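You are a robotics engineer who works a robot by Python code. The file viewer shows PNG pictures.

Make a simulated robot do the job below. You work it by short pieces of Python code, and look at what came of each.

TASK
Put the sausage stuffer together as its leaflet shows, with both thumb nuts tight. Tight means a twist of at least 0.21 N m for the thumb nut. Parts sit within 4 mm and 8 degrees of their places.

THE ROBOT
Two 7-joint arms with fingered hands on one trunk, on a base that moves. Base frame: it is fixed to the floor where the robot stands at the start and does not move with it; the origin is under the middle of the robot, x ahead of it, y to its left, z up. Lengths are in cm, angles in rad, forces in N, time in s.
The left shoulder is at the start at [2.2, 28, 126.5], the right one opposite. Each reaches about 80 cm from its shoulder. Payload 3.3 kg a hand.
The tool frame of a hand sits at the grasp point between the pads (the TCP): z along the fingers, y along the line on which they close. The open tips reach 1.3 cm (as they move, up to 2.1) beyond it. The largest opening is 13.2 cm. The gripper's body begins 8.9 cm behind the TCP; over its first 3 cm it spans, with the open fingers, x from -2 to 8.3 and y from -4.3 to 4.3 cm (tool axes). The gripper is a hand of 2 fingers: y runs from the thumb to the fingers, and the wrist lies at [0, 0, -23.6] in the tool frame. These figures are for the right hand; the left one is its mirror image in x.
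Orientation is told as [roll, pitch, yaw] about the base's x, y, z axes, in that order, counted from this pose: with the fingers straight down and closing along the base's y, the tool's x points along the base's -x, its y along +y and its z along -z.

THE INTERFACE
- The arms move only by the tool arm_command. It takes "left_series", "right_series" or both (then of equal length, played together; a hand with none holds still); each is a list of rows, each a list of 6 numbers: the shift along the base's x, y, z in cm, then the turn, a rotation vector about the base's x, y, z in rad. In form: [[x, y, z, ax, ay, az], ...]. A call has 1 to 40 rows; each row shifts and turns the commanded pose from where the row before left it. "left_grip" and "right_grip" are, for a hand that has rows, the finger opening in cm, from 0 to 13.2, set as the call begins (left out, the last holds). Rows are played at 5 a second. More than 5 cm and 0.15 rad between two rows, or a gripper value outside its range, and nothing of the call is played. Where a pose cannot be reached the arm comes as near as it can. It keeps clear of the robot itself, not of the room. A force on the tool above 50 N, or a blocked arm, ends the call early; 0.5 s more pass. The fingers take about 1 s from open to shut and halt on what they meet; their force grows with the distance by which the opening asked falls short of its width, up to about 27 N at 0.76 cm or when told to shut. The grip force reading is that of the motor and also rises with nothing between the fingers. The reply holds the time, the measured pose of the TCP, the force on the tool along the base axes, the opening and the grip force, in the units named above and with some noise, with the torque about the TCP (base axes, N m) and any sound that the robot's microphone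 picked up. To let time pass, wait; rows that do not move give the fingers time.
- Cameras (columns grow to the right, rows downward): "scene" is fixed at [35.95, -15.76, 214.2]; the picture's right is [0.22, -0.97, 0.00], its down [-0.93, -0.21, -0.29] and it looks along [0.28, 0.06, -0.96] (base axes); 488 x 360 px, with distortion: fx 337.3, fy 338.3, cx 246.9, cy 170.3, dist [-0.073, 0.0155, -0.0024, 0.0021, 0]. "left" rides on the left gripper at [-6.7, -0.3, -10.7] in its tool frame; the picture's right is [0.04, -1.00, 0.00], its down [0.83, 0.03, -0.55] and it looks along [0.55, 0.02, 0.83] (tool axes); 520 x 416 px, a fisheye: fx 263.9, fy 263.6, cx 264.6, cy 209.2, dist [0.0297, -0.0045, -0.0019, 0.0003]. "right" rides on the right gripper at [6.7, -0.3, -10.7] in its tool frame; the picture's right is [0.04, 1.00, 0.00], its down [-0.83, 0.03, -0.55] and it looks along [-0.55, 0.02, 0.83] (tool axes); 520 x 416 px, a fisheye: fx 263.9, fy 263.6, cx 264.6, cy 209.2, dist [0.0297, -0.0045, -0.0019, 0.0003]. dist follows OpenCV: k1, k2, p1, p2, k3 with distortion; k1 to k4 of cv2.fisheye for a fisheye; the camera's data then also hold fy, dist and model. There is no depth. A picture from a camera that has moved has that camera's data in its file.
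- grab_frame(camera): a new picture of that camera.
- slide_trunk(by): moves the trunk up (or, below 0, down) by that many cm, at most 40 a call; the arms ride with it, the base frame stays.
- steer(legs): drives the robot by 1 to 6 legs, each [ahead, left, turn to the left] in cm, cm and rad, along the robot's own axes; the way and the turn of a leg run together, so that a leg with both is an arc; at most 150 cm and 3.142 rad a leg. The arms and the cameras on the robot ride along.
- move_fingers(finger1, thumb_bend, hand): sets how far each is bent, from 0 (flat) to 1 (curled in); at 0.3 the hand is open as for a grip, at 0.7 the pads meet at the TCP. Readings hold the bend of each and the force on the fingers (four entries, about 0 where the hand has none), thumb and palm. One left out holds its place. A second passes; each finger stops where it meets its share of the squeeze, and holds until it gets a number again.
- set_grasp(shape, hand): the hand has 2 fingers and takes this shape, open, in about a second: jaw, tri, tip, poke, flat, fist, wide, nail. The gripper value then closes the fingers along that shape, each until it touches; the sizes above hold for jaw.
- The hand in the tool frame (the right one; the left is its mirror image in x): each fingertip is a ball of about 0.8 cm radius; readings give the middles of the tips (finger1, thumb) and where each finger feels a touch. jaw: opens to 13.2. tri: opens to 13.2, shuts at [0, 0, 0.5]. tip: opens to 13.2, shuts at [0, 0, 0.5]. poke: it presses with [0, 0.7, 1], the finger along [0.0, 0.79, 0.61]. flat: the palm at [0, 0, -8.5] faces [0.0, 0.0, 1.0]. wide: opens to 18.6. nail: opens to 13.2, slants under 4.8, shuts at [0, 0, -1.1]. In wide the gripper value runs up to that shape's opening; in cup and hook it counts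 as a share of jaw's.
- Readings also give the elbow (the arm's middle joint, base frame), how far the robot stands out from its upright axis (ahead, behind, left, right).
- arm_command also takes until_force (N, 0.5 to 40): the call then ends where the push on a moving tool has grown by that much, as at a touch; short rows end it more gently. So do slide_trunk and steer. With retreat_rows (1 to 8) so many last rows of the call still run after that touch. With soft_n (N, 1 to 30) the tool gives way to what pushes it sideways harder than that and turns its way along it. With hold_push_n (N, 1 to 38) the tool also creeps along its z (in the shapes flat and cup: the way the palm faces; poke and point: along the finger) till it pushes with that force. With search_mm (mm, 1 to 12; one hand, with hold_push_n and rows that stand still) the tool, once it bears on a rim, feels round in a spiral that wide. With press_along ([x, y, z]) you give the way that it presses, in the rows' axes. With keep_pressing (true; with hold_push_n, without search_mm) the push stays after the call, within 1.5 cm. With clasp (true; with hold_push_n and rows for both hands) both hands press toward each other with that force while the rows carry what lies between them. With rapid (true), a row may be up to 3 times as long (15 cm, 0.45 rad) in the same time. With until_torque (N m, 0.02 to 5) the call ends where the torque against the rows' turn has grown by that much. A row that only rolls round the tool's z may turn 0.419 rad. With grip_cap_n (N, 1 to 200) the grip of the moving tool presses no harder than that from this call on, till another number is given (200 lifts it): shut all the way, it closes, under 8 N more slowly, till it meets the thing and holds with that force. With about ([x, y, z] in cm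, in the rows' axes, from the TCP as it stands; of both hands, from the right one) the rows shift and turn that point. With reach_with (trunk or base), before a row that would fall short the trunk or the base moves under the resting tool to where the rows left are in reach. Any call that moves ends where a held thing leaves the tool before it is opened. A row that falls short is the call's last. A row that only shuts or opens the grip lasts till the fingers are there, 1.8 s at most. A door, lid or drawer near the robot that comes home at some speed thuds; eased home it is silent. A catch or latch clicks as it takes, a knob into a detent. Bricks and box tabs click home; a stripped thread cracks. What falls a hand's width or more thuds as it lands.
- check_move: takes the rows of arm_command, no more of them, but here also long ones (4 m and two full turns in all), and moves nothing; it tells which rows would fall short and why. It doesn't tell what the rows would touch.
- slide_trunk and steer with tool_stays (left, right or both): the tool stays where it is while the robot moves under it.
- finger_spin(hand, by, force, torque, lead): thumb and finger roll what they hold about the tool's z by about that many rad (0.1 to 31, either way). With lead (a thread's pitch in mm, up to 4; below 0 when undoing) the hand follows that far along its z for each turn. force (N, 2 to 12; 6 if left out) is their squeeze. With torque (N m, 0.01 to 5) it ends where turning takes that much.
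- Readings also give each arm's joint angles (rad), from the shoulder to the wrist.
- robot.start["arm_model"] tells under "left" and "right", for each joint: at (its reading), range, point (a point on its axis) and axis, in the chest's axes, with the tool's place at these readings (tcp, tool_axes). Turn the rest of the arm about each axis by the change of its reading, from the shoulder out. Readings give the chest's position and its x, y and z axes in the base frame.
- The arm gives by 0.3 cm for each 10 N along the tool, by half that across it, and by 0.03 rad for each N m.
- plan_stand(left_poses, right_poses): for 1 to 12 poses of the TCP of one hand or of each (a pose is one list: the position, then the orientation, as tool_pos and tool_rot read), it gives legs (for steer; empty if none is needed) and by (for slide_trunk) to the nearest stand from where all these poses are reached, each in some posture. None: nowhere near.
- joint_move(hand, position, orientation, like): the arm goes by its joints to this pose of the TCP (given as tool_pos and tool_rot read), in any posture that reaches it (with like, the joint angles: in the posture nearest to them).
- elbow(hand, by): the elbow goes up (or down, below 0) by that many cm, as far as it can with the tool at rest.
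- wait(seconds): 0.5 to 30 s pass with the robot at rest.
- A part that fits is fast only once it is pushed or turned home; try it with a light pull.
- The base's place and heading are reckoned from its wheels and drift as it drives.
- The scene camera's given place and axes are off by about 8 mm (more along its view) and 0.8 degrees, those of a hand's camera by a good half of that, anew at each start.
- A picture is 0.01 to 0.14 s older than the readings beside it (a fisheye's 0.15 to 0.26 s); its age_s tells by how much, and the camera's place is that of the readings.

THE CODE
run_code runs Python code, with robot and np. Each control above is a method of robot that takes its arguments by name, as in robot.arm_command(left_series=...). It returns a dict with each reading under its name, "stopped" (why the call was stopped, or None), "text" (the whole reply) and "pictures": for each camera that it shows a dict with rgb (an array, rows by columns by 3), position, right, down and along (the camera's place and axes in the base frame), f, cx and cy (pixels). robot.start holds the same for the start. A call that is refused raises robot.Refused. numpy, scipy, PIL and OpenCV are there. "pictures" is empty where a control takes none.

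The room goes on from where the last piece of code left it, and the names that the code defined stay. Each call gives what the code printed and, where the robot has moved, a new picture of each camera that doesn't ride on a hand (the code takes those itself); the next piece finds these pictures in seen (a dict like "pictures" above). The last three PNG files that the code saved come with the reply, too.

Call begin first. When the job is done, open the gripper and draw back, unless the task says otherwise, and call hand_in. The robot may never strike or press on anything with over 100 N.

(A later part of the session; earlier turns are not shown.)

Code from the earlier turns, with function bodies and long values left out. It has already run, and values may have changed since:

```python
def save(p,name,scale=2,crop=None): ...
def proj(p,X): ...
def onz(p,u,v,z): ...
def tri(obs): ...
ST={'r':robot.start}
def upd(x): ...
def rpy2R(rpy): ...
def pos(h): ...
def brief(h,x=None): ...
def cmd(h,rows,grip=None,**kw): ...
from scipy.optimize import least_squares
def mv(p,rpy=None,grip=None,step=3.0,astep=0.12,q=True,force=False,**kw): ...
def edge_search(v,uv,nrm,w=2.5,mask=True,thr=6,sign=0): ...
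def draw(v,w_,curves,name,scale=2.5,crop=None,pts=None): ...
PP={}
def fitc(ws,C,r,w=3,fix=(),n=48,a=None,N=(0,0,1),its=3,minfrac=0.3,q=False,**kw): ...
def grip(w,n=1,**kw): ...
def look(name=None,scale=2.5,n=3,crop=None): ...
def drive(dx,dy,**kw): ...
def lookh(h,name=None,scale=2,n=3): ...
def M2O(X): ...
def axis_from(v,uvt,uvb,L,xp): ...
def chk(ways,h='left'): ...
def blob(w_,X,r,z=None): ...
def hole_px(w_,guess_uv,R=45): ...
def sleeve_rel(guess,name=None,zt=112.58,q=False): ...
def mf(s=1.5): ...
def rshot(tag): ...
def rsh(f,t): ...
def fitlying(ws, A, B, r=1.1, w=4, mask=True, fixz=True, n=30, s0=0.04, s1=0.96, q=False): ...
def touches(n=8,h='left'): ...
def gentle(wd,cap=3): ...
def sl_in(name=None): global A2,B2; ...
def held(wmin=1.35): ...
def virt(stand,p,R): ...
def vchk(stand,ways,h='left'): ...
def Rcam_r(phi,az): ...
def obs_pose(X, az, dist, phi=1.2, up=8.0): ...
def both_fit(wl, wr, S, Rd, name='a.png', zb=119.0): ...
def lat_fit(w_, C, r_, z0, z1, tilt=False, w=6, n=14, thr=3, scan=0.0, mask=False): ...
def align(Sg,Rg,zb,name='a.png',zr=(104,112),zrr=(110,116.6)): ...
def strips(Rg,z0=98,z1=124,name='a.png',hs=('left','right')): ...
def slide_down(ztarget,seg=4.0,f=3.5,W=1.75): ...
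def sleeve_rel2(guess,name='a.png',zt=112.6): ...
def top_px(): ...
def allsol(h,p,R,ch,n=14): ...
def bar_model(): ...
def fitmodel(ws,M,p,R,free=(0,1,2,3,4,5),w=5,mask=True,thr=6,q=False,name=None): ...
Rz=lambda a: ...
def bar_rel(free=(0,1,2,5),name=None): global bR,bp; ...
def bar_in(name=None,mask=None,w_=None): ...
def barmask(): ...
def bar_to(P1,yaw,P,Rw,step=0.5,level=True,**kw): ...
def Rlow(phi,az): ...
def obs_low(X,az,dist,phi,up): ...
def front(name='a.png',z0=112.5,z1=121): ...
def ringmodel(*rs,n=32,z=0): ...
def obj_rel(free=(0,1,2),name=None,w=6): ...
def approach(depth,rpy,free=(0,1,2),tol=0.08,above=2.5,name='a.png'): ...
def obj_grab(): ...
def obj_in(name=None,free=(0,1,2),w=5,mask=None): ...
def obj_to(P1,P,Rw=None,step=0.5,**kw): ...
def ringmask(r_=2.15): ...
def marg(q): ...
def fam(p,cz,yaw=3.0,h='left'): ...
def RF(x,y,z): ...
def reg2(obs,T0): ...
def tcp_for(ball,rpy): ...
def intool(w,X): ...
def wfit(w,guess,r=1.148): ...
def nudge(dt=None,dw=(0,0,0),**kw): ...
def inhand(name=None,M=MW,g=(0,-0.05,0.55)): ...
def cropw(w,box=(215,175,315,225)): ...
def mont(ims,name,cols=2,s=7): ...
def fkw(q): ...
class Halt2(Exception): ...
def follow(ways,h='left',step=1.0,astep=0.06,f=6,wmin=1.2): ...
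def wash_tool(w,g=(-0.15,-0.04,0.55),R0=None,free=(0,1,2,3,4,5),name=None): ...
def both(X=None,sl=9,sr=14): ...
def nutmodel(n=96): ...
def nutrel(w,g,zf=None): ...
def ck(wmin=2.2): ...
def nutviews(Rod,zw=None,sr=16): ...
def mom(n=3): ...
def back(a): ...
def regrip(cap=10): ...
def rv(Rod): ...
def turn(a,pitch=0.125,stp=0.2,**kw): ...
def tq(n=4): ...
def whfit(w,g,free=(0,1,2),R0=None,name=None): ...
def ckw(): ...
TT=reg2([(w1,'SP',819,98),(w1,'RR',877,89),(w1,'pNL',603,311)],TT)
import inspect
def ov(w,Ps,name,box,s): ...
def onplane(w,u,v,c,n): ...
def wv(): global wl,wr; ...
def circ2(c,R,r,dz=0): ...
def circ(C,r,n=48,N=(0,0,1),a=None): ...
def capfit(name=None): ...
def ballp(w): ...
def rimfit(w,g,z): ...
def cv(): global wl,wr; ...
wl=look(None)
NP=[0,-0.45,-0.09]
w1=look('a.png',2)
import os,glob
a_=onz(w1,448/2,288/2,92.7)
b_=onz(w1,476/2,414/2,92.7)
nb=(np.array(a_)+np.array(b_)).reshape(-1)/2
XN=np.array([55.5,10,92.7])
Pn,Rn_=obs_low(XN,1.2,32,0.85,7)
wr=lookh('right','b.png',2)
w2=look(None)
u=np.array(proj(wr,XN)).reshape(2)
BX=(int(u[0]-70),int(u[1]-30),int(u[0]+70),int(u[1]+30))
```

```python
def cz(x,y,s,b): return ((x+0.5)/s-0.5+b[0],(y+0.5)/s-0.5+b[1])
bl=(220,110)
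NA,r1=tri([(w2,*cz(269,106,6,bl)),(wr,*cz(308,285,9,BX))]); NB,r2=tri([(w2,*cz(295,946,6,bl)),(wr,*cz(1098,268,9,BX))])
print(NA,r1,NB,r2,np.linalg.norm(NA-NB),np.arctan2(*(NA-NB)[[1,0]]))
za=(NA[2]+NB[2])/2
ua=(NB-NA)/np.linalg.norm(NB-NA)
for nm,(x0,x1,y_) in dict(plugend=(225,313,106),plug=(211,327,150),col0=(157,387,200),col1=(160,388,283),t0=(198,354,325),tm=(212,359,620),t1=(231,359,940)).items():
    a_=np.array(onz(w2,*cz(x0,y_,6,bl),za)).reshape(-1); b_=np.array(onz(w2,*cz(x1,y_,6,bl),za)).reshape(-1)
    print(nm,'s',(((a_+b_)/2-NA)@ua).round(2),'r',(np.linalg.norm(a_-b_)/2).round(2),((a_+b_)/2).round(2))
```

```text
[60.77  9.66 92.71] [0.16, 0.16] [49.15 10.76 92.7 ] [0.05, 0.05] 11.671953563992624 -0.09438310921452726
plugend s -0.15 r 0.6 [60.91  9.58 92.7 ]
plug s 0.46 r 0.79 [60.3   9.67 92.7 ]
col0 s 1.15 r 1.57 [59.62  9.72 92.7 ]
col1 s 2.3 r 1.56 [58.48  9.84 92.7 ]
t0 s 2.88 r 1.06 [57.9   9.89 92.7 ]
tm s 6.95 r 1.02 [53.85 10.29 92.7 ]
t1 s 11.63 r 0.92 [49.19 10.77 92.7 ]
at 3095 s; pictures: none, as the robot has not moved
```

```python
NS=np.r_[np.linspace(0.35,1.0,3),np.linspace(1.5,2.3,4),np.linspace(3.3,11.5,22)]
def nr_(s): return np.where(s<1.35,0.79,np.where(s<2.47,1.57,1.06-(s-3.0)*0.14/8.8))
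def ndir(yaw,pit): return np.array([np.cos(yaw)*np.cos(pit),np.sin(yaw)*np.cos(pit),np.sin(pit)])   # toward the plug
def nozpts(t,w_,ends=True):
    E=t[:3];f=ndir(t[3],t[4]);P=E-np.outer(NS,f);r=nr_(NS)[:,None]
    d=P-w_['position'];d-=np.outer(d@f,f);L=np.linalg.norm(d,axis=1)[:,None];v=d/L;nn=np.cross(f,v);s_=r/L;c_=np.sqrt(1-s_**2)
    X=[P+r*(c_*nn-s_*v),P+r*(-c_*nn-s_*v)];T_=[np.tile(f,(len(NS)*2,1))]
    if ends:
        v0,n0=v[0],nn[0]
        for s,rr,aa in ((1.35,1.57,np.array([-1.1,-0.9,-0.7,0.7,0.9,1.1,0,0.3,-0.3])),(11.8,0.92,np.linspace(-0.9,0.9,7))):
            C=E-s*f; front=((w_['position']-C)@f>0)
            sg=-1 if ((s<5)!=front) else 1     # which half of the rim bounds the outline
            if s<5 and sg==1: aa=aa[:6]
            X.append(C+rr*(np.outer(np.sin(aa),n0)+sg*np.outer(np.cos(aa),v0)));T_.append(np.outer(np.cos(aa),n0)-sg*np.outer(np.sin(aa),v0))
    return np.vstack(X),np.vstack(T_)
def nozfit(ws,t0,free=(0,1,2,3,4),w=4,masks=None,q=False):
    t=np.array(t0,float);free=list(free);t00=t.copy()
    for ww in (w,max(2,w/2),1.5):
        E=[]
        for i,w_ in enumerate(ws):
            X,T_=nozpts(t,w_);uv=proj(w_,X);tt=proj(w_,X+0.02*T_)-uv;tt/=np.linalg.norm(tt,axis=1)[:,None];nr=np.c_[tt[:,1],-tt[:,0]]
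            e,ok=edge_search(w_,uv,nr,w=ww,mask=False,thr=4)
            if masks and masks[i] is not None: ok&=masks[i](X)
            E.append((w_,ok,e,nr))
        def rs(x):
            y=t.copy();y[free]=x;o=[]
            for w_,ok,e,nr in E:
                X=nozpts(y,w_)[0]
                if len(X)!=len(e): X=np.vstack([X,np.repeat(X[-1:],9,0)])[:len(e)]
                o.append(((proj(w_,X)-e)*nr).sum(1)[ok])
            return np.concatenate(o+[(y-t00)*0.1])
        so=least_squares(rs,t[free],loss='cauchy',f_scale=0.4);t[free]=so.x
    if not q: print('plug end',t[:3].round(2),'yaw',t[3].round(3),'pitch',t[4].round(3),[int(e[1].sum()) for e in E],np.median(np.abs(so.fun)).round(2))
    return t
tN=nozfit([w2],[60.92,9.6,92.7,-0.094,0],free=(0,1,3),w=3)
GS=5.15
b=tN[:3]-GS*ndir(tN[3],0); print(b)
NP=[0,-0.45,float(tN[3])]; RN=rpy2R(NP)
mv(tcp_for(b+[0,0,2.8],NP),NP,grip=4.2,step=1.5,until_force=4)
w3=look(None); t3=nozfit([w3],tN,free=(0,1,3)); t4=nozfit([w2,w3],t3)
print('grip pt rel ball',(t3[:3]-GS*ndir(t3[3],0)-ballp(w3)).round(2))
draw(w3,w3,[nozpts(t3,w3)[0]],'a.png',3,crop=(140,70,390,340));
```

```text
plug end [60.9   9.64 92.7 ] yaw -0.093 pitch 0.0 [73] 0.2
[55.773 10.124 92.7  ]
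plug end [60.79  9.73 92.7 ] yaw -0.094 pitch 0.0 [68] 0.21
plug end [60.89  9.67 91.87] yaw -0.096 pitch -0.058 [74, 65] 0.4
grip pt rel ball [-0.23 -0.04 -2.76]
at 3099 s; pictures: scene, a.png
```

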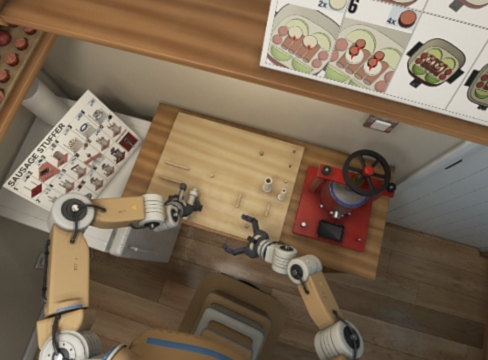

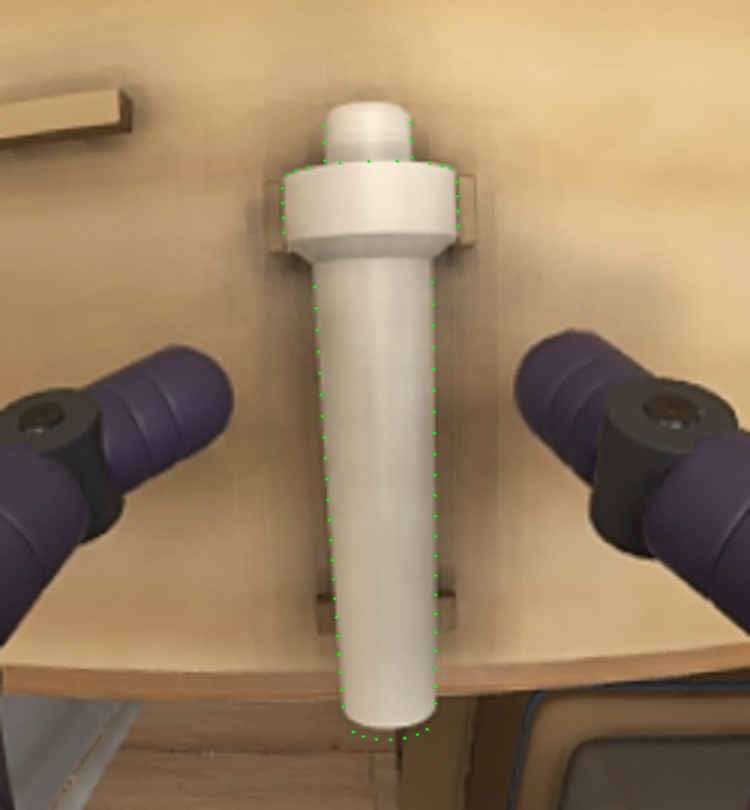

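```python
NL=11.55
NS=np.r_[np.linspace(0.35,1.0,3),np.linspace(1.5,2.3,4),np.linspace(3.3,11.2,22)]
exec(inspect.getsource(nozpts).replace('11.8,0.92','NL,0.92'))
t3=nozfit([w3],t3,free=(0,1,3)); t4=nozfit([w2,w3],t3); t5=nozfit([w3],t3)
GS=5.1
d_=t3[:3]-GS*ndir(t3[3],0)-ballp(w3); print(d_)
cmd('left',[[d_[0],d_[1],-0.4,0,0,0]]+[[0,0,(d_[2]+0.4)/6,0,0,0]]*6+[[0]*6]*2,grip=3.6,until_force=2.5); brief('left')
w4=look(None); t6=nozfit([w4],t3,free=(0,1,3)); t7=nozfit([w4],t6)
print('grip pt rel ball',(t6[:3]-GS*ndir(t6[3],0)-ballp(w4)).round(2),(t7[:3]-GS*ndir(t7[3],t7[4])-ballp(w4)).round(2))
draw(w4,w4,[nozpts(t6,w4)[0]],'a.png',3,crop=(140,50,390,360))
wr=lookh('right',None); save(wr,'c.png',9,crop=(188,162,328,232))
```

```text
plug end [60.79  9.73 92.7 ] yaw -0.094 pitch 0.0 [74] 0.17
plug end [60.8   9.71 92.51] yaw -0.094 pitch -0.022 [71, 74] 0.48
plug end [60.8   9.73 92.47] yaw -0.093 pitch -0.024 [74] 0.16
[-0.174 -0.041 -2.757]
left t 3101.0 pos [55.51, 10.3, 93.29] rot [0.001, -0.449, -0.096] F [-0.6, -0.3, 0.4] M [-0.02, 0.01, 0.01] w 3.56 gf 0.1 stop: None
plug end [60.88  9.88 92.7 ] yaw -0.094 pitch 0.0 [74] 0.19
plug end [60.9   9.88 92.52] yaw -0.093 pitch -0.017 [74] 0.1
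grip pt rel ball [ 0.04  0.12 -0.08] [ 0.05  0.12 -0.17]
at 3102 s; pictures: scene, a.png, c.png
```

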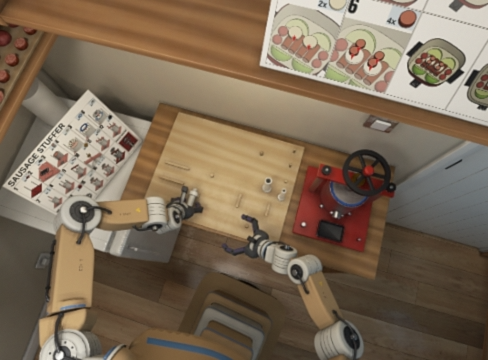

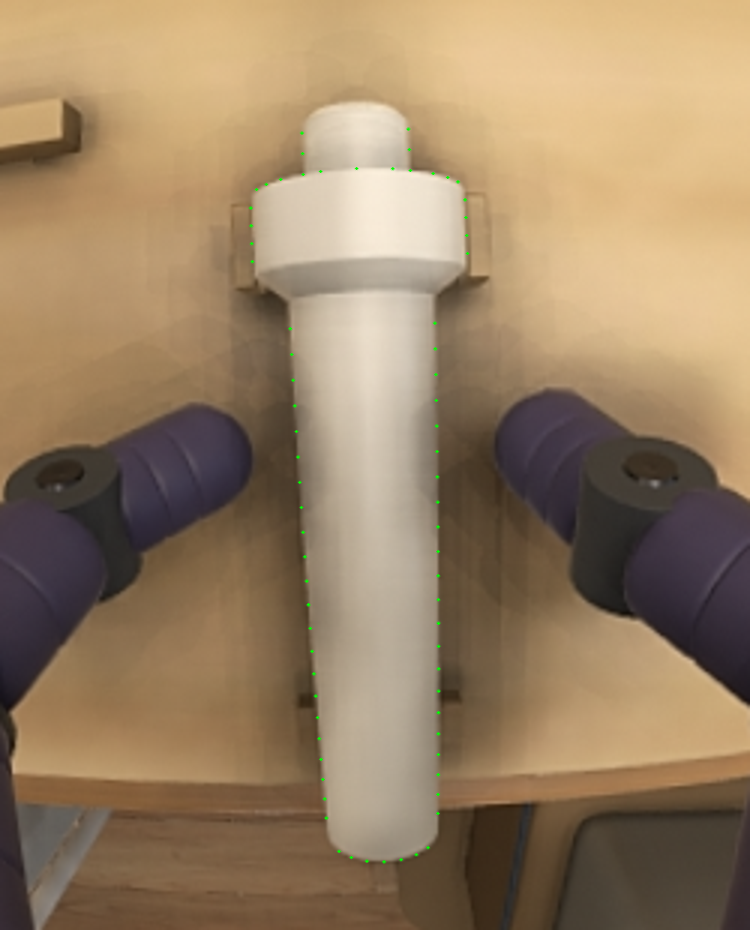

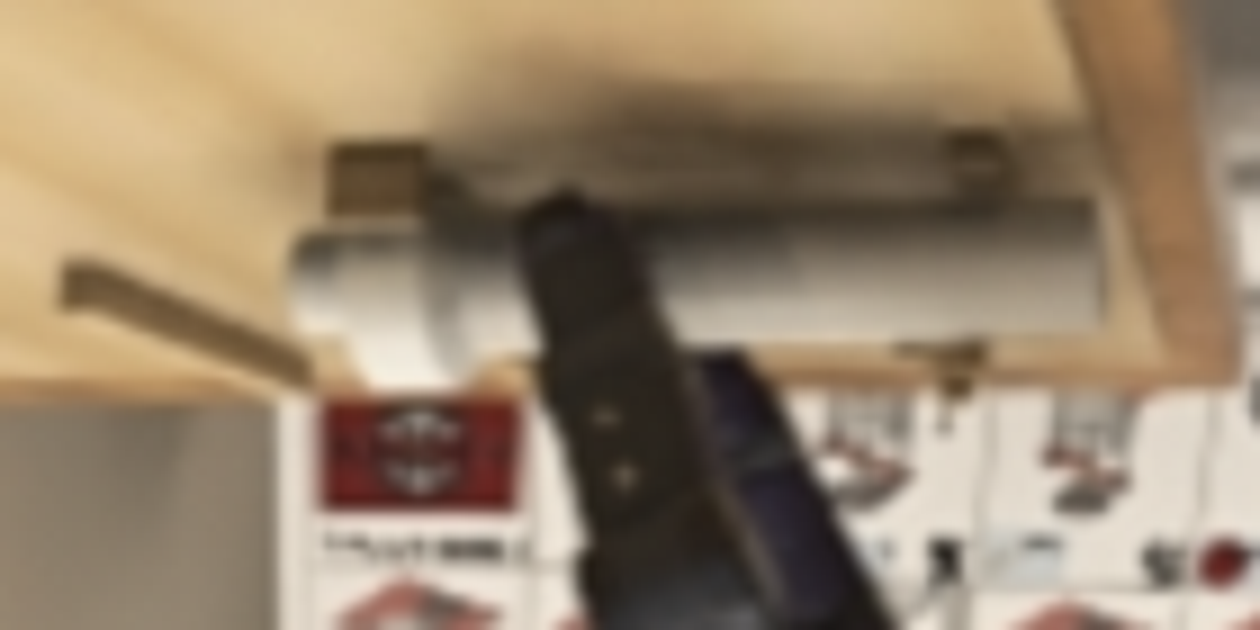

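```python
cmd('left',[[0.03,0.1,-0.2,0,0,0]]+[[0]*6]*3,until_force=2.5); brief('left')
w4=look(None); t6=nozfit([w4],t6,free=(0,1,3)); t7=nozfit([w4],t6)
print('grip pt rel ball',(t7[:3]-GS*ndir(t7[3],t7[4])-ballp(w4)).round(2))
gentle(2.05); brief('left'); touches(5)
def nozchk(name='a.png',side=True,box=(188,162,328,232),s=9):
    global TN,wl,wr
    wl=look(None); b=ballp(wl); f=wl['tR']@FT[0]
    g=np.r_[b+wl['tR']@FT[1],np.arctan2(f[1],f[0]),np.arcsin(f[2])]
    TN=nozfit([wl],g); f=ndir(TN[3],TN[4]); FT[0]=wl['tR'].T@f; FT[1]=wl['tR'].T@(TN[:3]-b)
    e=b-TN[:3]; s_=-(e@f); print('ball at s',s_.round(2),'off',(e+s_*f).round(2),'w',ST['r']['left_width'],'gf',ST['r']['left_grasp_force'])
    if name: draw(wl,wl,[nozpts(TN,wl)[0]],name,3,crop=(140,50,390,360))
    if side: wr=lookh('right',None); save(wr,'c.png',s,crop=box)
FT=[w4['tR'].T@ndir(t7[3],t7[4]),w4['tR'].T@(t7[:3]-ballp(w4))]
nozchk()
```

```text
left t 3103.0 pos [55.47, 10.31, 93.13] rot [0.001, -0.449, -0.096] F [-0.2, -0.1, 1.2] M [0.02, 0.05, 0.0] w 3.56 gf 0.0 stop: None
plug end [60.86 10.03 92.7 ] yaw -0.057 pitch 0.0 [38] 0.24
plug end [60.81  9.67 93.04] yaw -0.092 pitch 0.035 [51] 0.19
grip pt rel ball [ 0.01 -0.1   0.26]
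left t 3108.2 pos [55.47, 10.3, 93.13] rot [0.001, -0.449, -0.096] F [-0.7, 0.5, 0.1] M [0.0, -0.01, 0.04] w 1.91 gf 3.1 stop: None
touch [[0.0, 1.08, 0.6], [0.0, -1.01, 0.53]] tips [[0.01, 1.7, 0.53], [-0.03, -1.68, 0.44]] w 1.91 ff 2.0 2.1 F [0.01, -0.24, -0.26]
plug end [60.83  9.74 92.6 ] yaw -0.097 pitch -0.012 [72] 0.13
ball at s 5.14 off [-0.   -0.01 -0.05] w 1.91 gf 3.5
at 3112 s; pictures: scene, a.png, c.png
```

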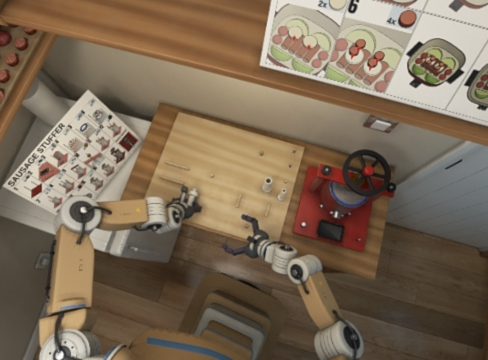

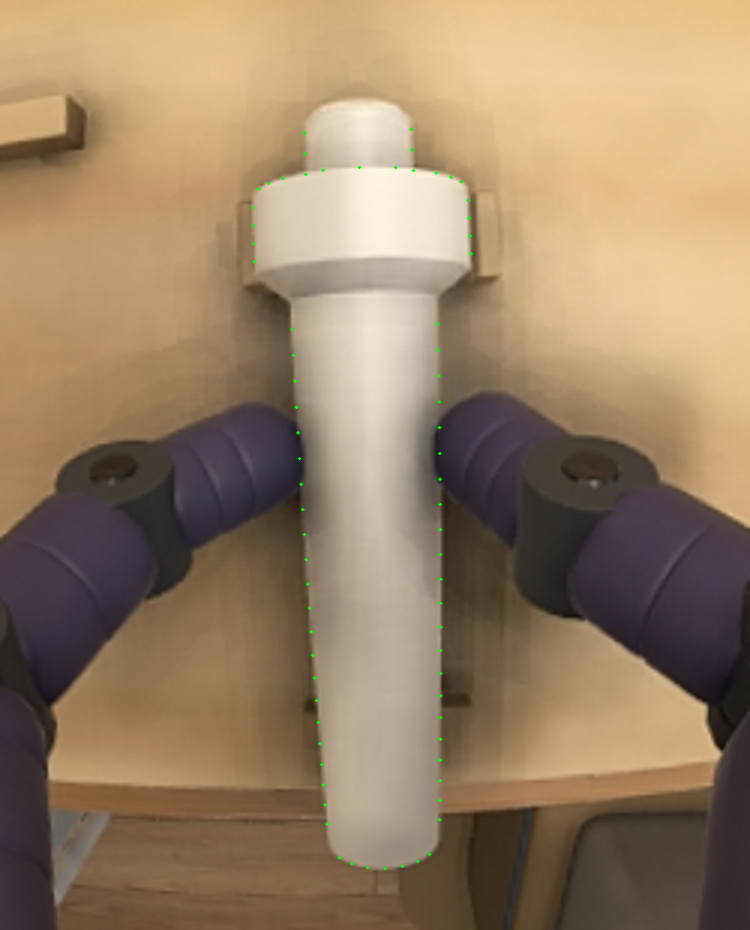

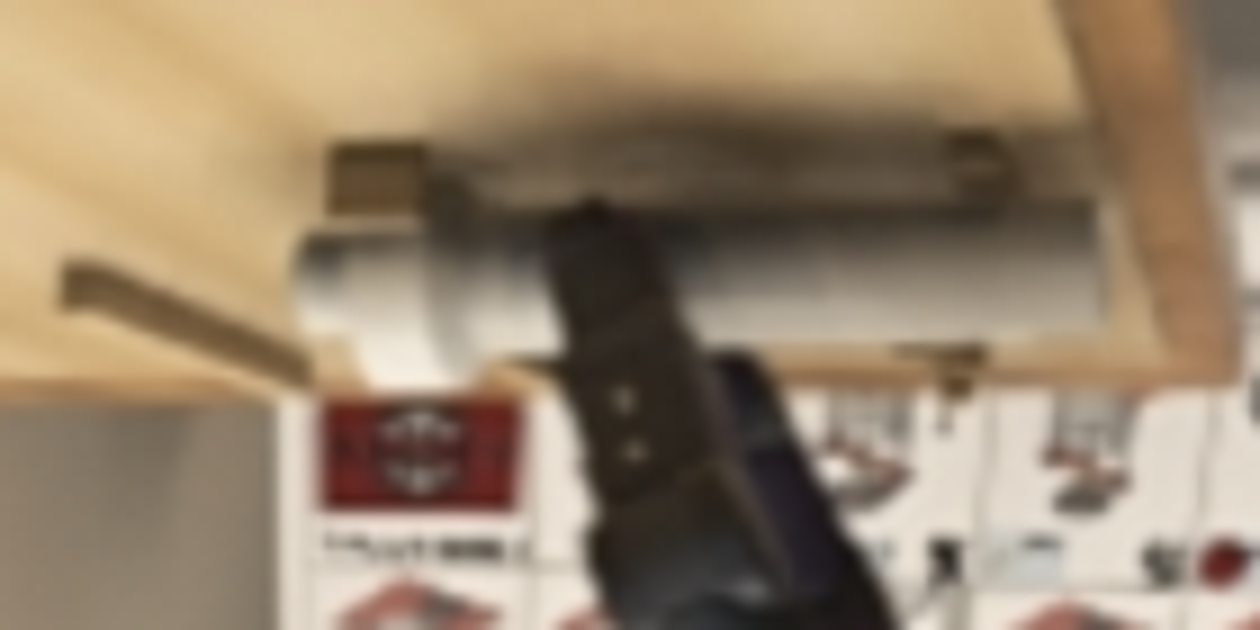

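```python
grip(2.6,4)
cmd('left',[[0.0,0.06,-0.17,0,0,0]]+[[0]*6]*3,until_force=2.5); brief('left')
for g_ in (2.15,1.83): grip(g_,3,grip_cap_n=3)
grip(0,3,grip_cap_n=3); touches(4)
for c_ in (5,7): grip(0,4,grip_cap_n=c_); brief('left')
touches(4)
nozchk()
```

```text
left t 3114.4 pos [55.55, 10.43, 92.92] rot [0.001, -0.449, -0.096] F [-0.7, -0.6, -0.6] M [-0.02, -0.02, -0.02] w 2.53 gf 0.0 stop: None
touch [[-0.02, 1.05, 0.48], [-0.02, -1.06, 0.51]] tips [[0.07, 1.66, 0.52], [0.04, -1.71, 0.49]] w 1.76 ff 2.9 2.9 F [-0.03, 0.14, -0.37]
left t 3120.7 pos [55.6, 10.37, 92.99] rot [0.001, -0.449, -0.096] F [-0.5, -0.2, 0.4] M [0.0, -0.01, 0.04] w 1.75 gf 5.0 stop: None
left t 3121.6 pos [55.59, 10.36, 92.98] rot [0.001, -0.449, -0.096] F [0.1, -0.5, -0.3] M [0.01, 0.02, 0.01] w 1.76 gf 7.1 stop: None
touch [[-0.02, 1.14, 0.49], [0.01, -1.0, 0.51]] tips [[0.01, 1.71, 0.51], [0.01, -1.73, 0.42]] w 1.76 ff 6.2 6.2 F [-0.05, 0.46, -0.04]
plug end [60.76  9.8  92.53] yaw -0.101 pitch -0.016 [72] 0.13
ball at s 4.95 off [-0.   -0.   -0.15] w 1.76 gf 7.0
at 3125 s; pictures: scene, a.png, c.png
```

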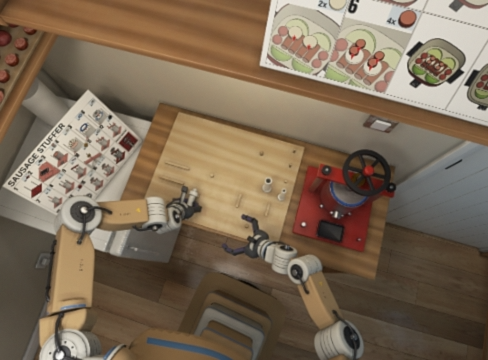

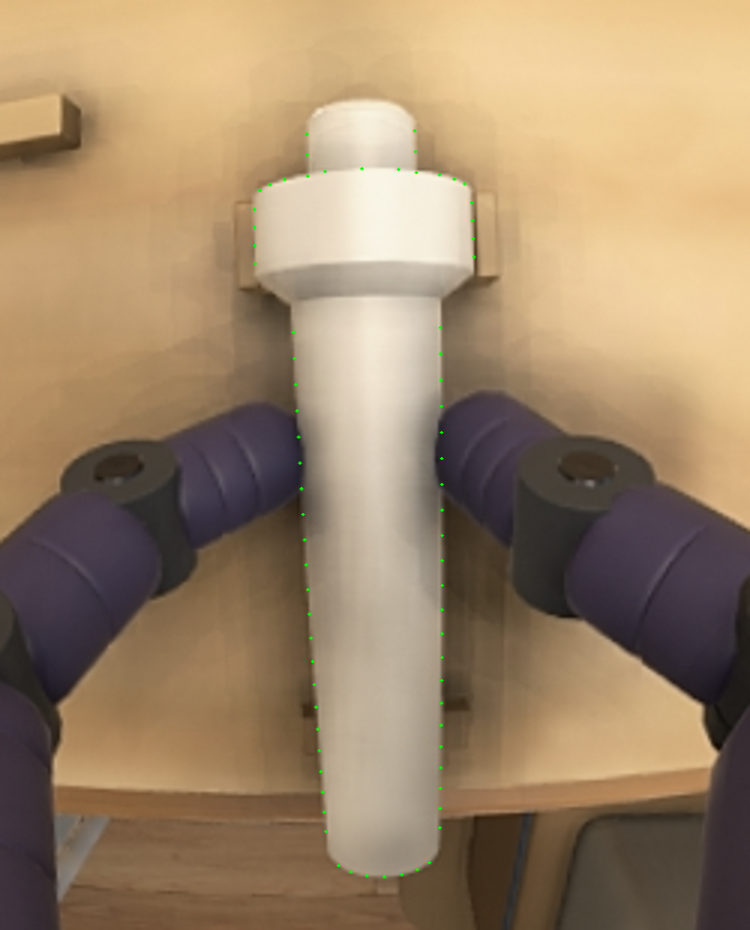

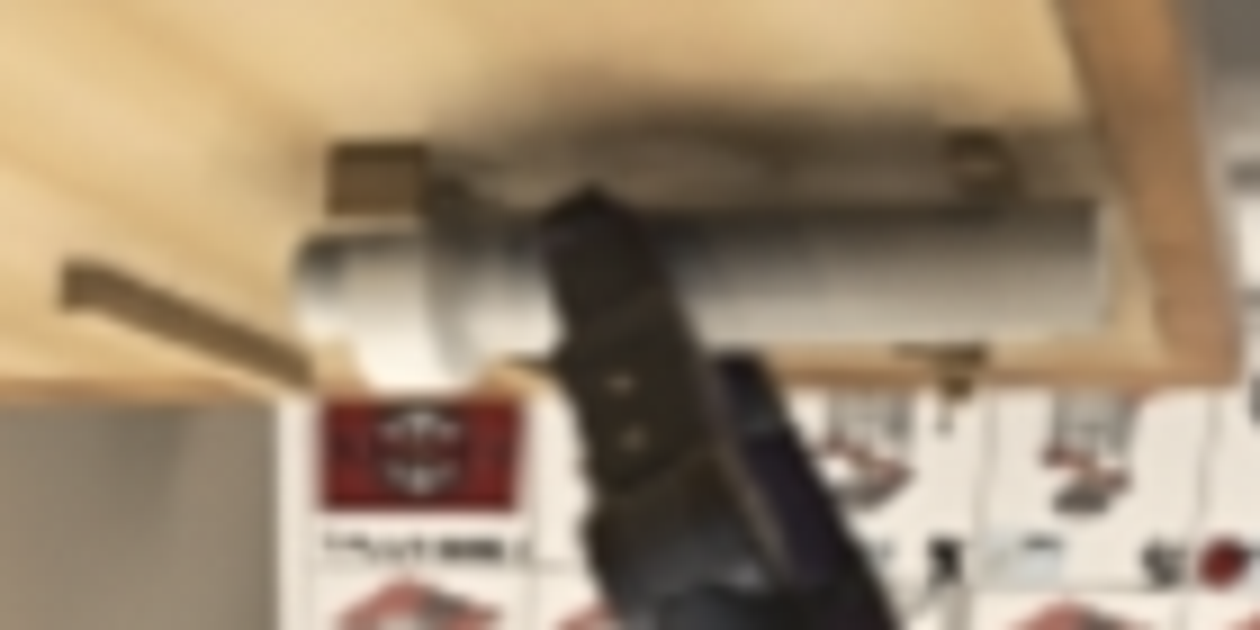

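```python
grip(0,4,grip_cap_n=10); brief('left'); touches(2)
nozchk(None,False)
cmd('left',[[0,0,0.2,0,0,0]]*3+[[0]*6]*2); brief('left')
nozchk(None,False)
upd(robot.wait(seconds=10)); print(ST['r']['left_mean force'])
nozchk()
```

```text
left t 3125.5 pos [55.59, 10.36, 92.99] rot [0.001, -0.449, -0.096] F [-0.4, 0.0, 0.1] M [-0.01, -0.03, -0.02] w 1.73 gf 9.9 stop: None
touch [[0.04, 1.08, 0.51], [-0.02, -1.0, 0.41]] tips [[0.01, 1.71, 0.51], [-0.04, -1.57, 0.44]] w 1.73 ff 9.0 9.0 F [0.16, -0.17, -0.09]
plug end [60.76  9.8  92.53] yaw -0.101 pitch -0.017 [70] 0.11
ball at s 4.94 off [-0.   -0.   -0.15] w 1.73 gf 10.0
left t 3128.2 pos [55.46, 10.39, 93.49] rot [0.001, -0.449, -0.096] F [0.2, -0.1, -0.3] M [-0.02, -0.02, -0.02] w 1.73 gf 10.4 stop: None
plug end [60.78  9.77 93.12] yaw -0.101 pitch -0.016 [71] 0.13
ball at s 5.08 off [-0.    0.   -0.23] w 1.73 gf 9.9
[0.02, 0.02, -0.21]
plug end [60.78  9.78 93.12] yaw -0.099 pitch -0.016 [70] 0.1
ball at s 5.08 off [-0.    0.01 -0.23] w 1.74 gf 9.7
at 3140 s; pictures: scene, a.png, c.png
```

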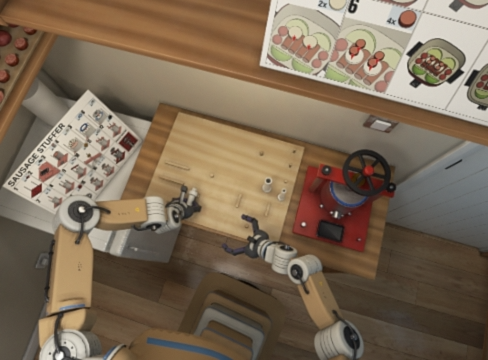

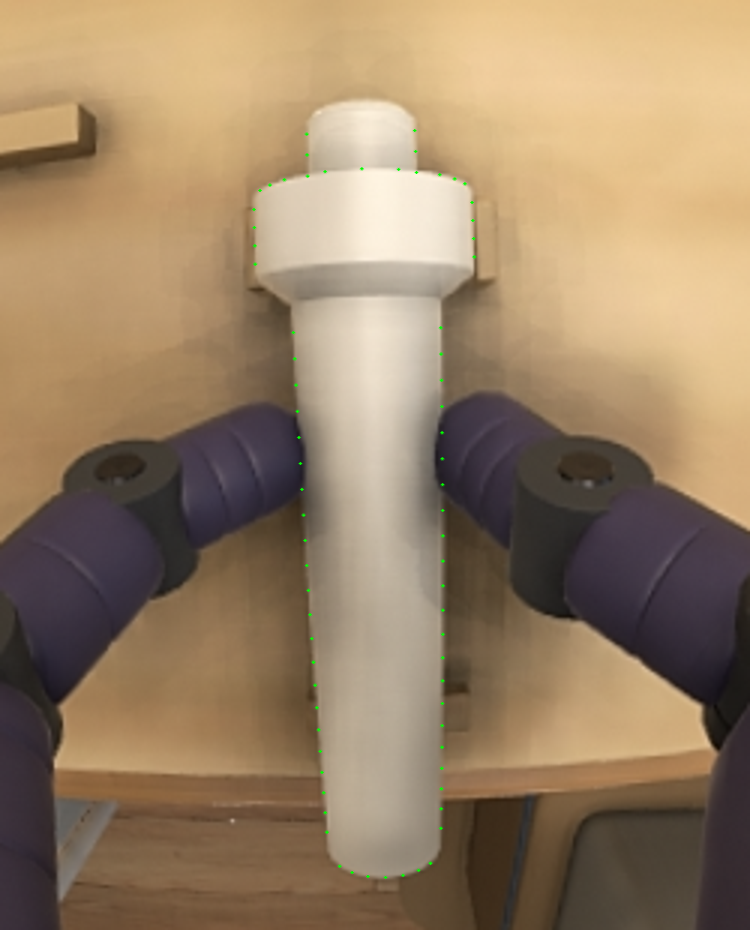

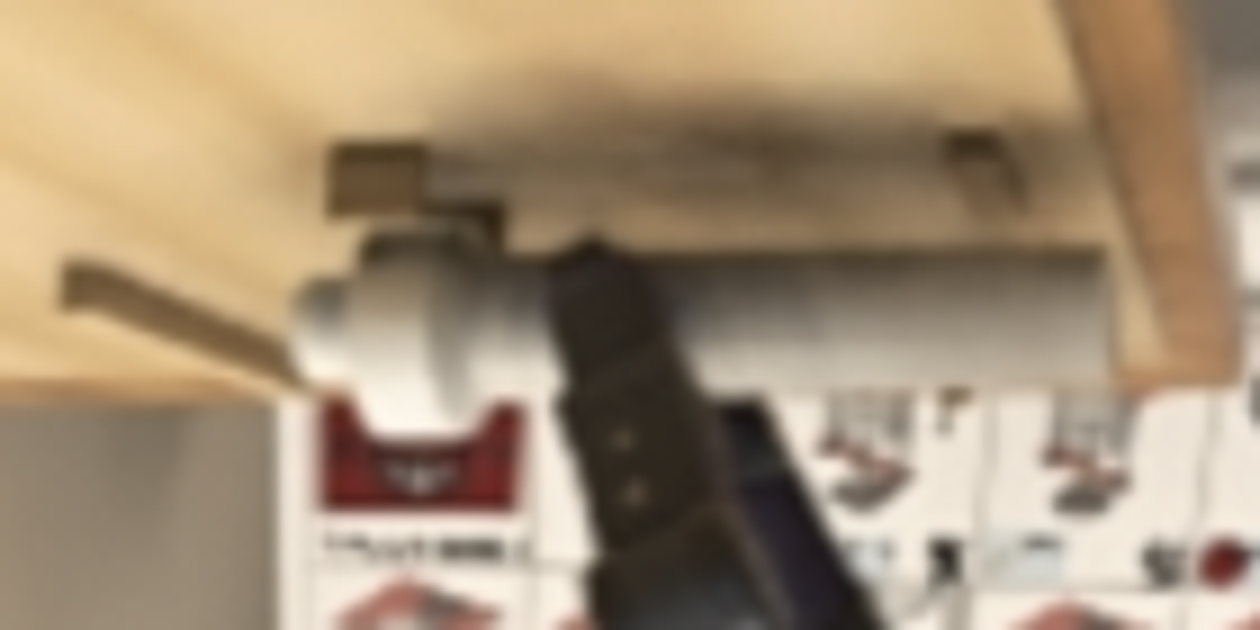

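```python
p_=pos('left')
follow([(p_+[0,0,3],RN),(p_+[-1.2,0,8],RN)],step=1.0,f=5,wmin=1.4)
nozchk(None,False)
follow([(Pn+[0,0,6],Rn_),(np.array([40,-24,110]),rpy2R([0,-0.87,0.9]))],'right',step=2.0,astep=0.08,f=6,wmin=0)
brief('right'); print(ST['r']['right_elbow'],ST['r']['stands out'])
nozchk(None,False)
drive(-0.8,-25,until_force=8); ck(1.4)
nozchk(None,False); save(wl,'a.png',2); brief('left')
```

```text
plug end [ 59.52   9.75 100.95] yaw -0.099 pitch -0.018 [67] 0.16
ball at s 5.07 off [-0.   -0.   -0.09] w 1.74 gf 9.7
right t 3155.9 pos [39.89, -23.89, 109.91] rot [-0.011, -0.868, 0.906] F [-0.1, -0.6, 0.4] M [0.0, -0.01, 0.01] w 10.03 gf 0.0 stop: None
[13.68, -58.16, 123.14] [46.7, 29.5, 54.3, 50.7]
plug end [ 59.55   9.73 101.05] yaw -0.097 pitch -0.013 [66] 0.18
ball at s 5.07 off [-0.    0.   -0.13] w 1.74 gf 9.8
drive None [3.62, -36.71, -0.212]
plug end [ 58.75 -15.24 100.84] yaw -0.095 pitch -0.039 [66] 0.3
ball at s 5.15 off [-0.   -0.03 -0.03] w 1.74 gf 9.8
left t 3162.5 pos [53.38, -14.71, 101.53] rot [0.0, -0.455, -0.094] F [-0.5, -0.5, -0.4] M [0.02, -0.02, -0.02] w 1.74 gf 9.8 stop: None
at 3163 s; pictures: scene, a.png
```

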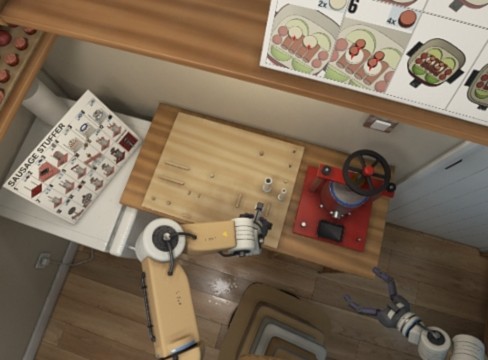

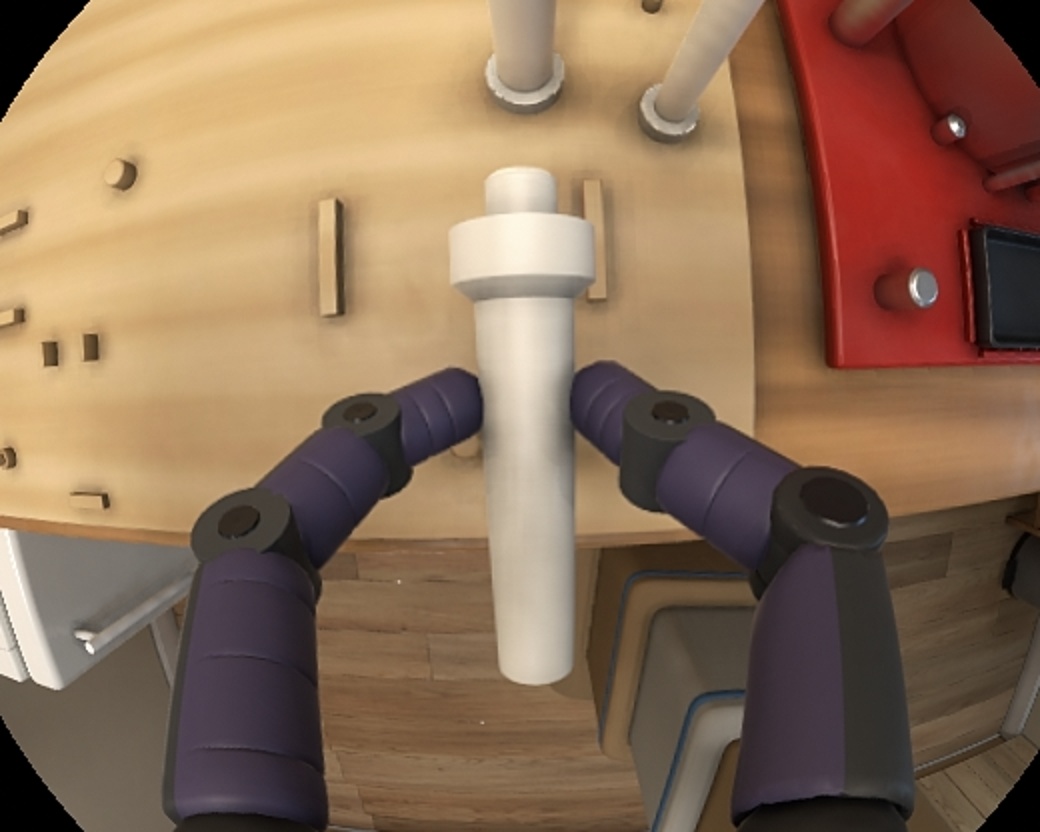

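```python
drive(-1.0,-25,until_force=8); ck(1.4)
nozchk(None,False); save(wl,'a.png',2); brief('left'); brief('right')
XO=np.array([59,-40.8,95.8])
for az,dist,ph,up_ in ((1.45,30,0.92,3.5),(1.3,30,0.92,3.5),(1.15,30,0.92,3.5)):
    Pn,Rn_=obs_low(XO,az,dist,ph,up_); Pp,_=obs_low(XO,az,dist+6,ph,up_+6); print(az,dist,Pn.round(1),Pp.round(1),end=' ')
    chk([(Pp,Rn_),(Pn,Rn_)],'right')
```

```text
drive None [2.85, -61.3, -0.211]
plug end [ 58.01 -40.46 101.15] yaw -0.097 pitch -0.003 [70] 0.15
ball at s 5.06 off [ 0.    0.01 -0.18] w 1.74 gf 10.0
left t 3168.4 pos [52.72, -39.88, 101.51] rot [0.0, -0.456, -0.093] F [-0.4, 0.0, -1.2] M [0.01, 0.01, 0.01] w 1.74 gf 10.0 stop: None
right t 3168.4 pos [38.35, -74.1, 109.83] rot [-0.012, -0.871, 0.905] F [-0.2, -0.2, -0.4] M [0.03, 0.0, 0.01] w 10.03 gf 0.0 stop: None
1.45 30 [ 56.6 -58.1  98.1] [ 55.9 -64.  104.1] right hand would fall short: row 1, 2 (row 1: the arm is stretched; short by 2.6 cm and 0.07 rad; no clear posture reaches the last pose from here; it does with the base 10.0 cm ahead and 0.0 to the left and the trunk moved by -15.0; with reach_with the robot looks for a place from which the rows are in reach)
1.3 30 [ 54.  -57.5  98.1] [ 52.4 -63.3 104.1] right hand would fall short: row 2 (row 2: the arm would meet the robot's body; short by 5.9 cm and 0.0 rad; the last pose is in reach with the trunk moved by -20.0 cm; with reach_with the robot looks for a place from which the rows are in reach)
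1.15 30 [ 51.6 -56.6  98.1] [ 49.2 -62.1 104.1] every row is in reach
at 3168 s; pictures: scene, a.png
```

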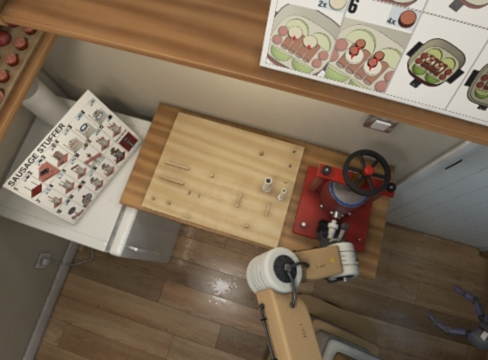

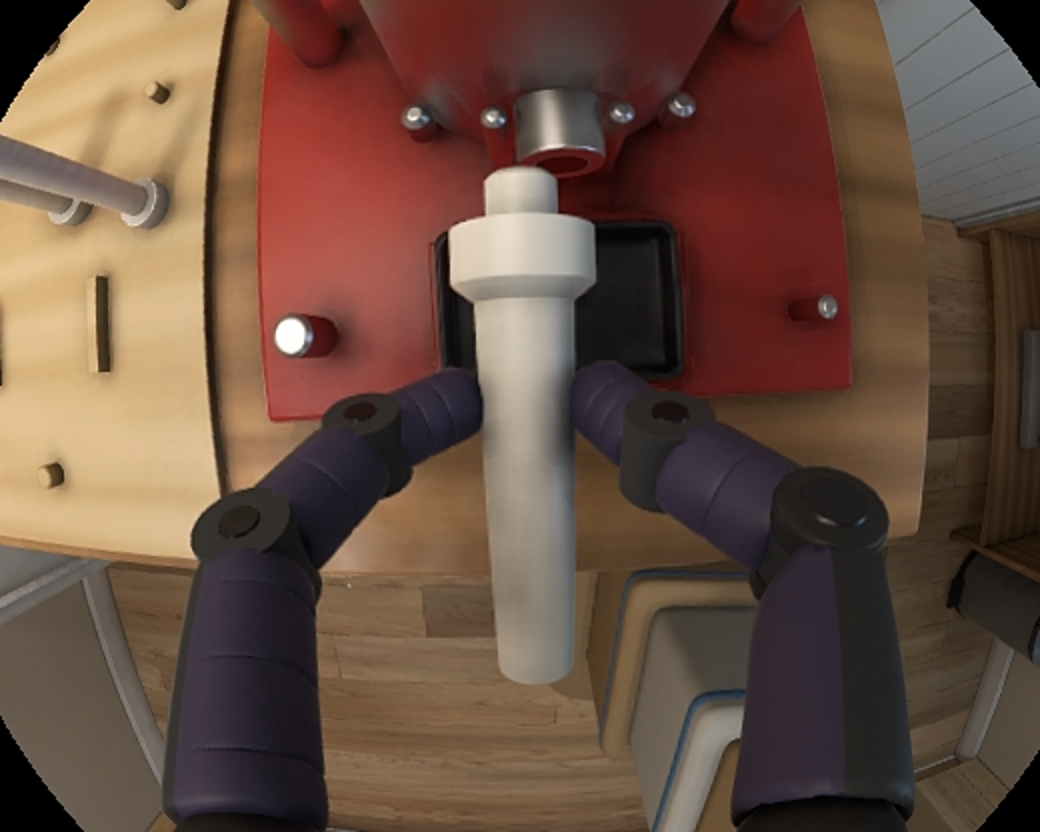

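```python
TT=reg2([(wl,'pegL',291,336),(wl,'pegR',828,307),(wl,'pinL',493,118),(wl,'pinR',622,112),(wl,'pNL',415,117),(wl,'pNR',682,105)],TT)
SY=-0.041+TT[2]; print('SY',SY, M2O(PP['SP']))
Pn,Rn_=obs_low(XO,1.17,30,0.92,3.5); Pp,_=obs_low(XO,1.17,36,0.92,9.5)
chk([(Pp,Rn_),(Pn,Rn_)],'right')
follow([(Pp,Rn_),(Pn,Rn_)],'right',step=2.0,astep=0.08,f=6,wmin=0)
cmd('right',[[0]*6]*2); brief('right')
nozchk(None,False); wr=lookh('right','b.png',2); save(wl,'a.png',9,crop=(230,30,330,120))
```

```text
T [-0.979 -0.996 -0.019  0.141] res [-1.2  0.2  0.1 -0.5  0.5 -0.3  0.1  0.1  0.6  0.1 -0.8  0.6]
SY -0.05987991261730325 [ 68.582 -42.415 125.293]
right hand would fall short: row 2 (row 2: the arm would meet the robot's body; short by 1.6 cm and 0.0 rad; the last pose is in reach with the trunk moved by -10.0 cm; with reach_with the robot looks for a place from which the rows are in reach)
right t 3180.4 pos [51.79, -57.76, 99.12] rot [0.0, -0.918, 1.17] F [0.6, 0.0, -0.7] M [0.01, -0.01, -0.01] w 10.03 gf 0.0 stop: None
plug end [ 58.01 -40.32 101.09] yaw -0.097 pitch -0.003 [70] 0.16
ball at s 5.03 off [-0.   -0.01 -0.17] w 1.74 gf 10.0
at 3181 s; pictures: scene, b.png, a.png
```

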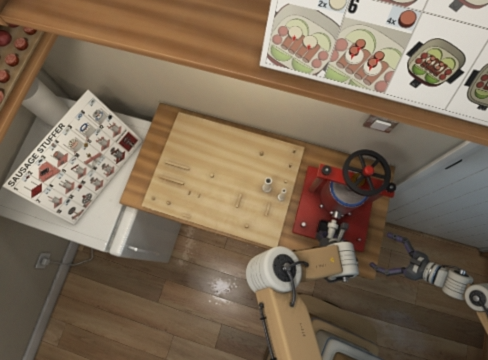

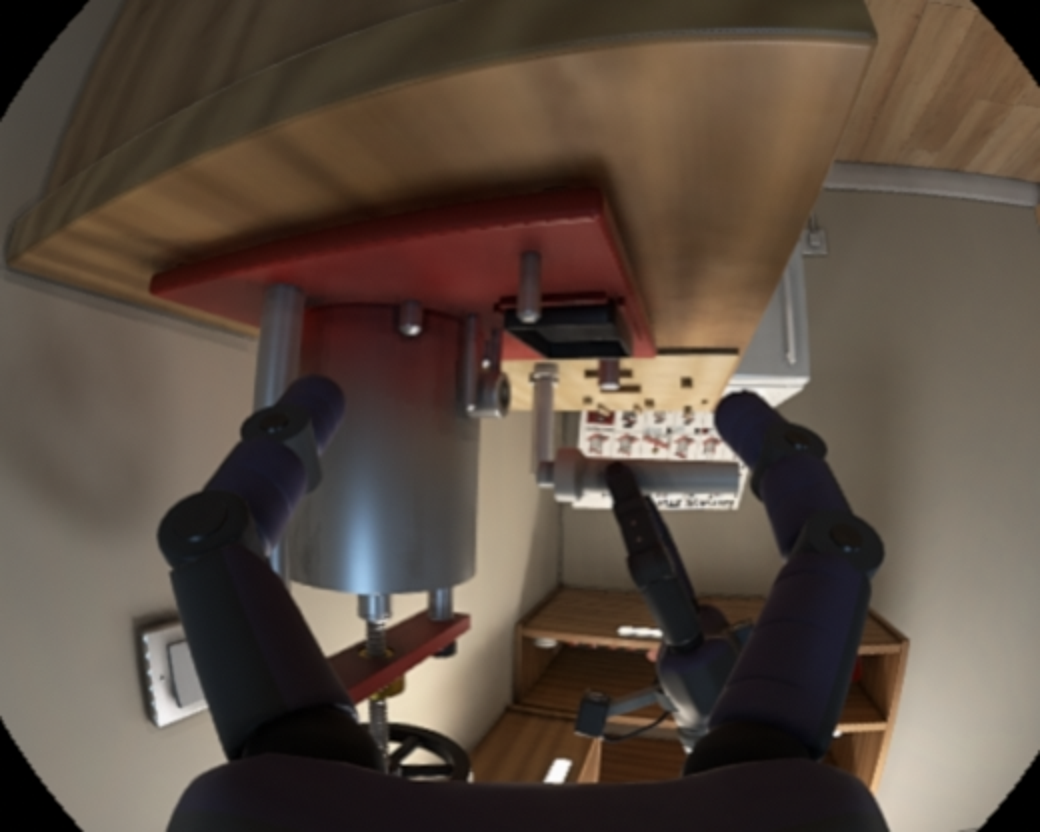

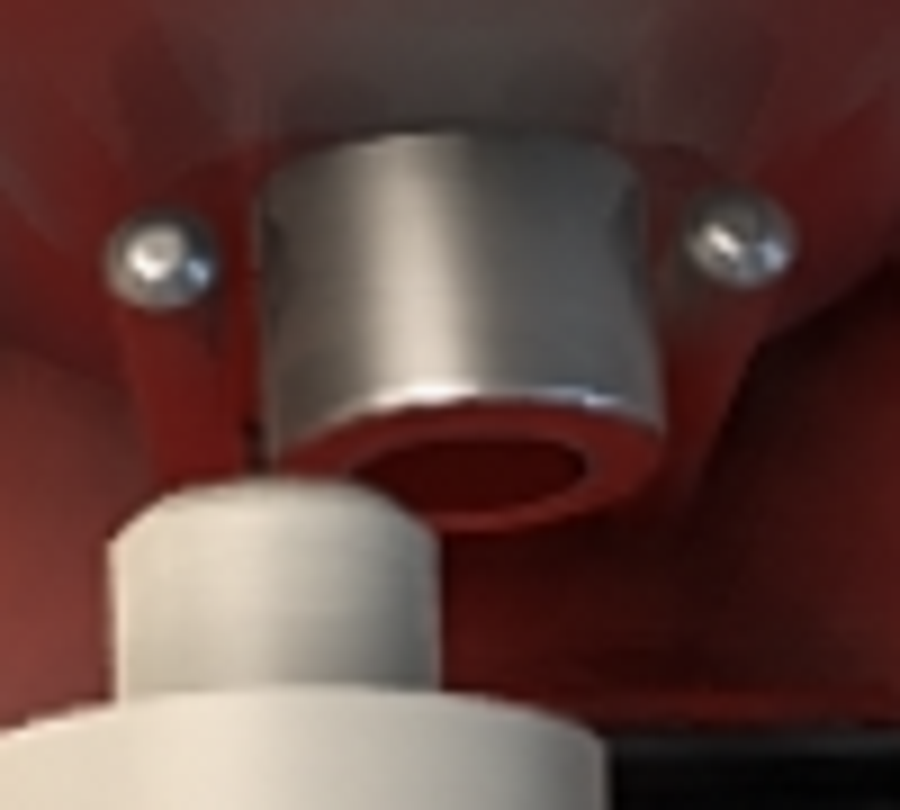

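```python
save(wr,'c.png',16,crop=(225,178,275,218))
bl=(230,30)
O1,r1=tri([(wl,*cz(467,463,9,bl)),(wr,504/2,396/2)]); print(O1,r1)
for z_ in (95.8,):
    L=[np.array(onz(wl,*cz(x_,y_,9,bl),z_)).reshape(-1) for x_,y_ in ((259,215),(268,440),(646,190),(665,425))]
    print(np.array(L).round(2)); m0=(L[0]+L[2])/2; m1=(L[1]+L[3])/2; print('axis yaw',np.arctan2(*(m0-m1)[[1,0]]))
sp_=M2O(PP['SP']); print('yaw from the spindle',np.arctan2(sp_[1]-O1[1],sp_[0]-O1[0]))
zo=fitc([wl],O1,1.4,w=2,fix=(2,),N=ndir(-0.06,0),mask=False); zi=fitc([wl],O1,0.86,w=2,fix=(2,),N=ndir(-0.06,0),mask=False)
draw(wl,wl,[circ(zo[:3],zo[3],N=ndir(-0.06,0)),circ(zi[:3],zi[3],N=ndir(-0.06,0))],'a.png',9,crop=(230,30,330,120));
```

```text
[ 59.69 -41.74  96.68] [0.05, 0.05]
[[ 62.26 -40.62  95.8 ]
 [ 60.42 -40.45  95.8 ]
 [ 62.15 -43.48  95.8 ]
 [ 60.21 -43.31  95.8 ]]
axis yaw -0.08907187983861516
yaw from the spindle -0.07575368622556038
[ 59.685 -41.737  96.68    1.337] views 1 pts 36 mad 0.15
[ 59.642 -41.763  96.68    0.784] views 1 pts 48 mad 0.12
at 3181 s; pictures: c.png, a.png
```

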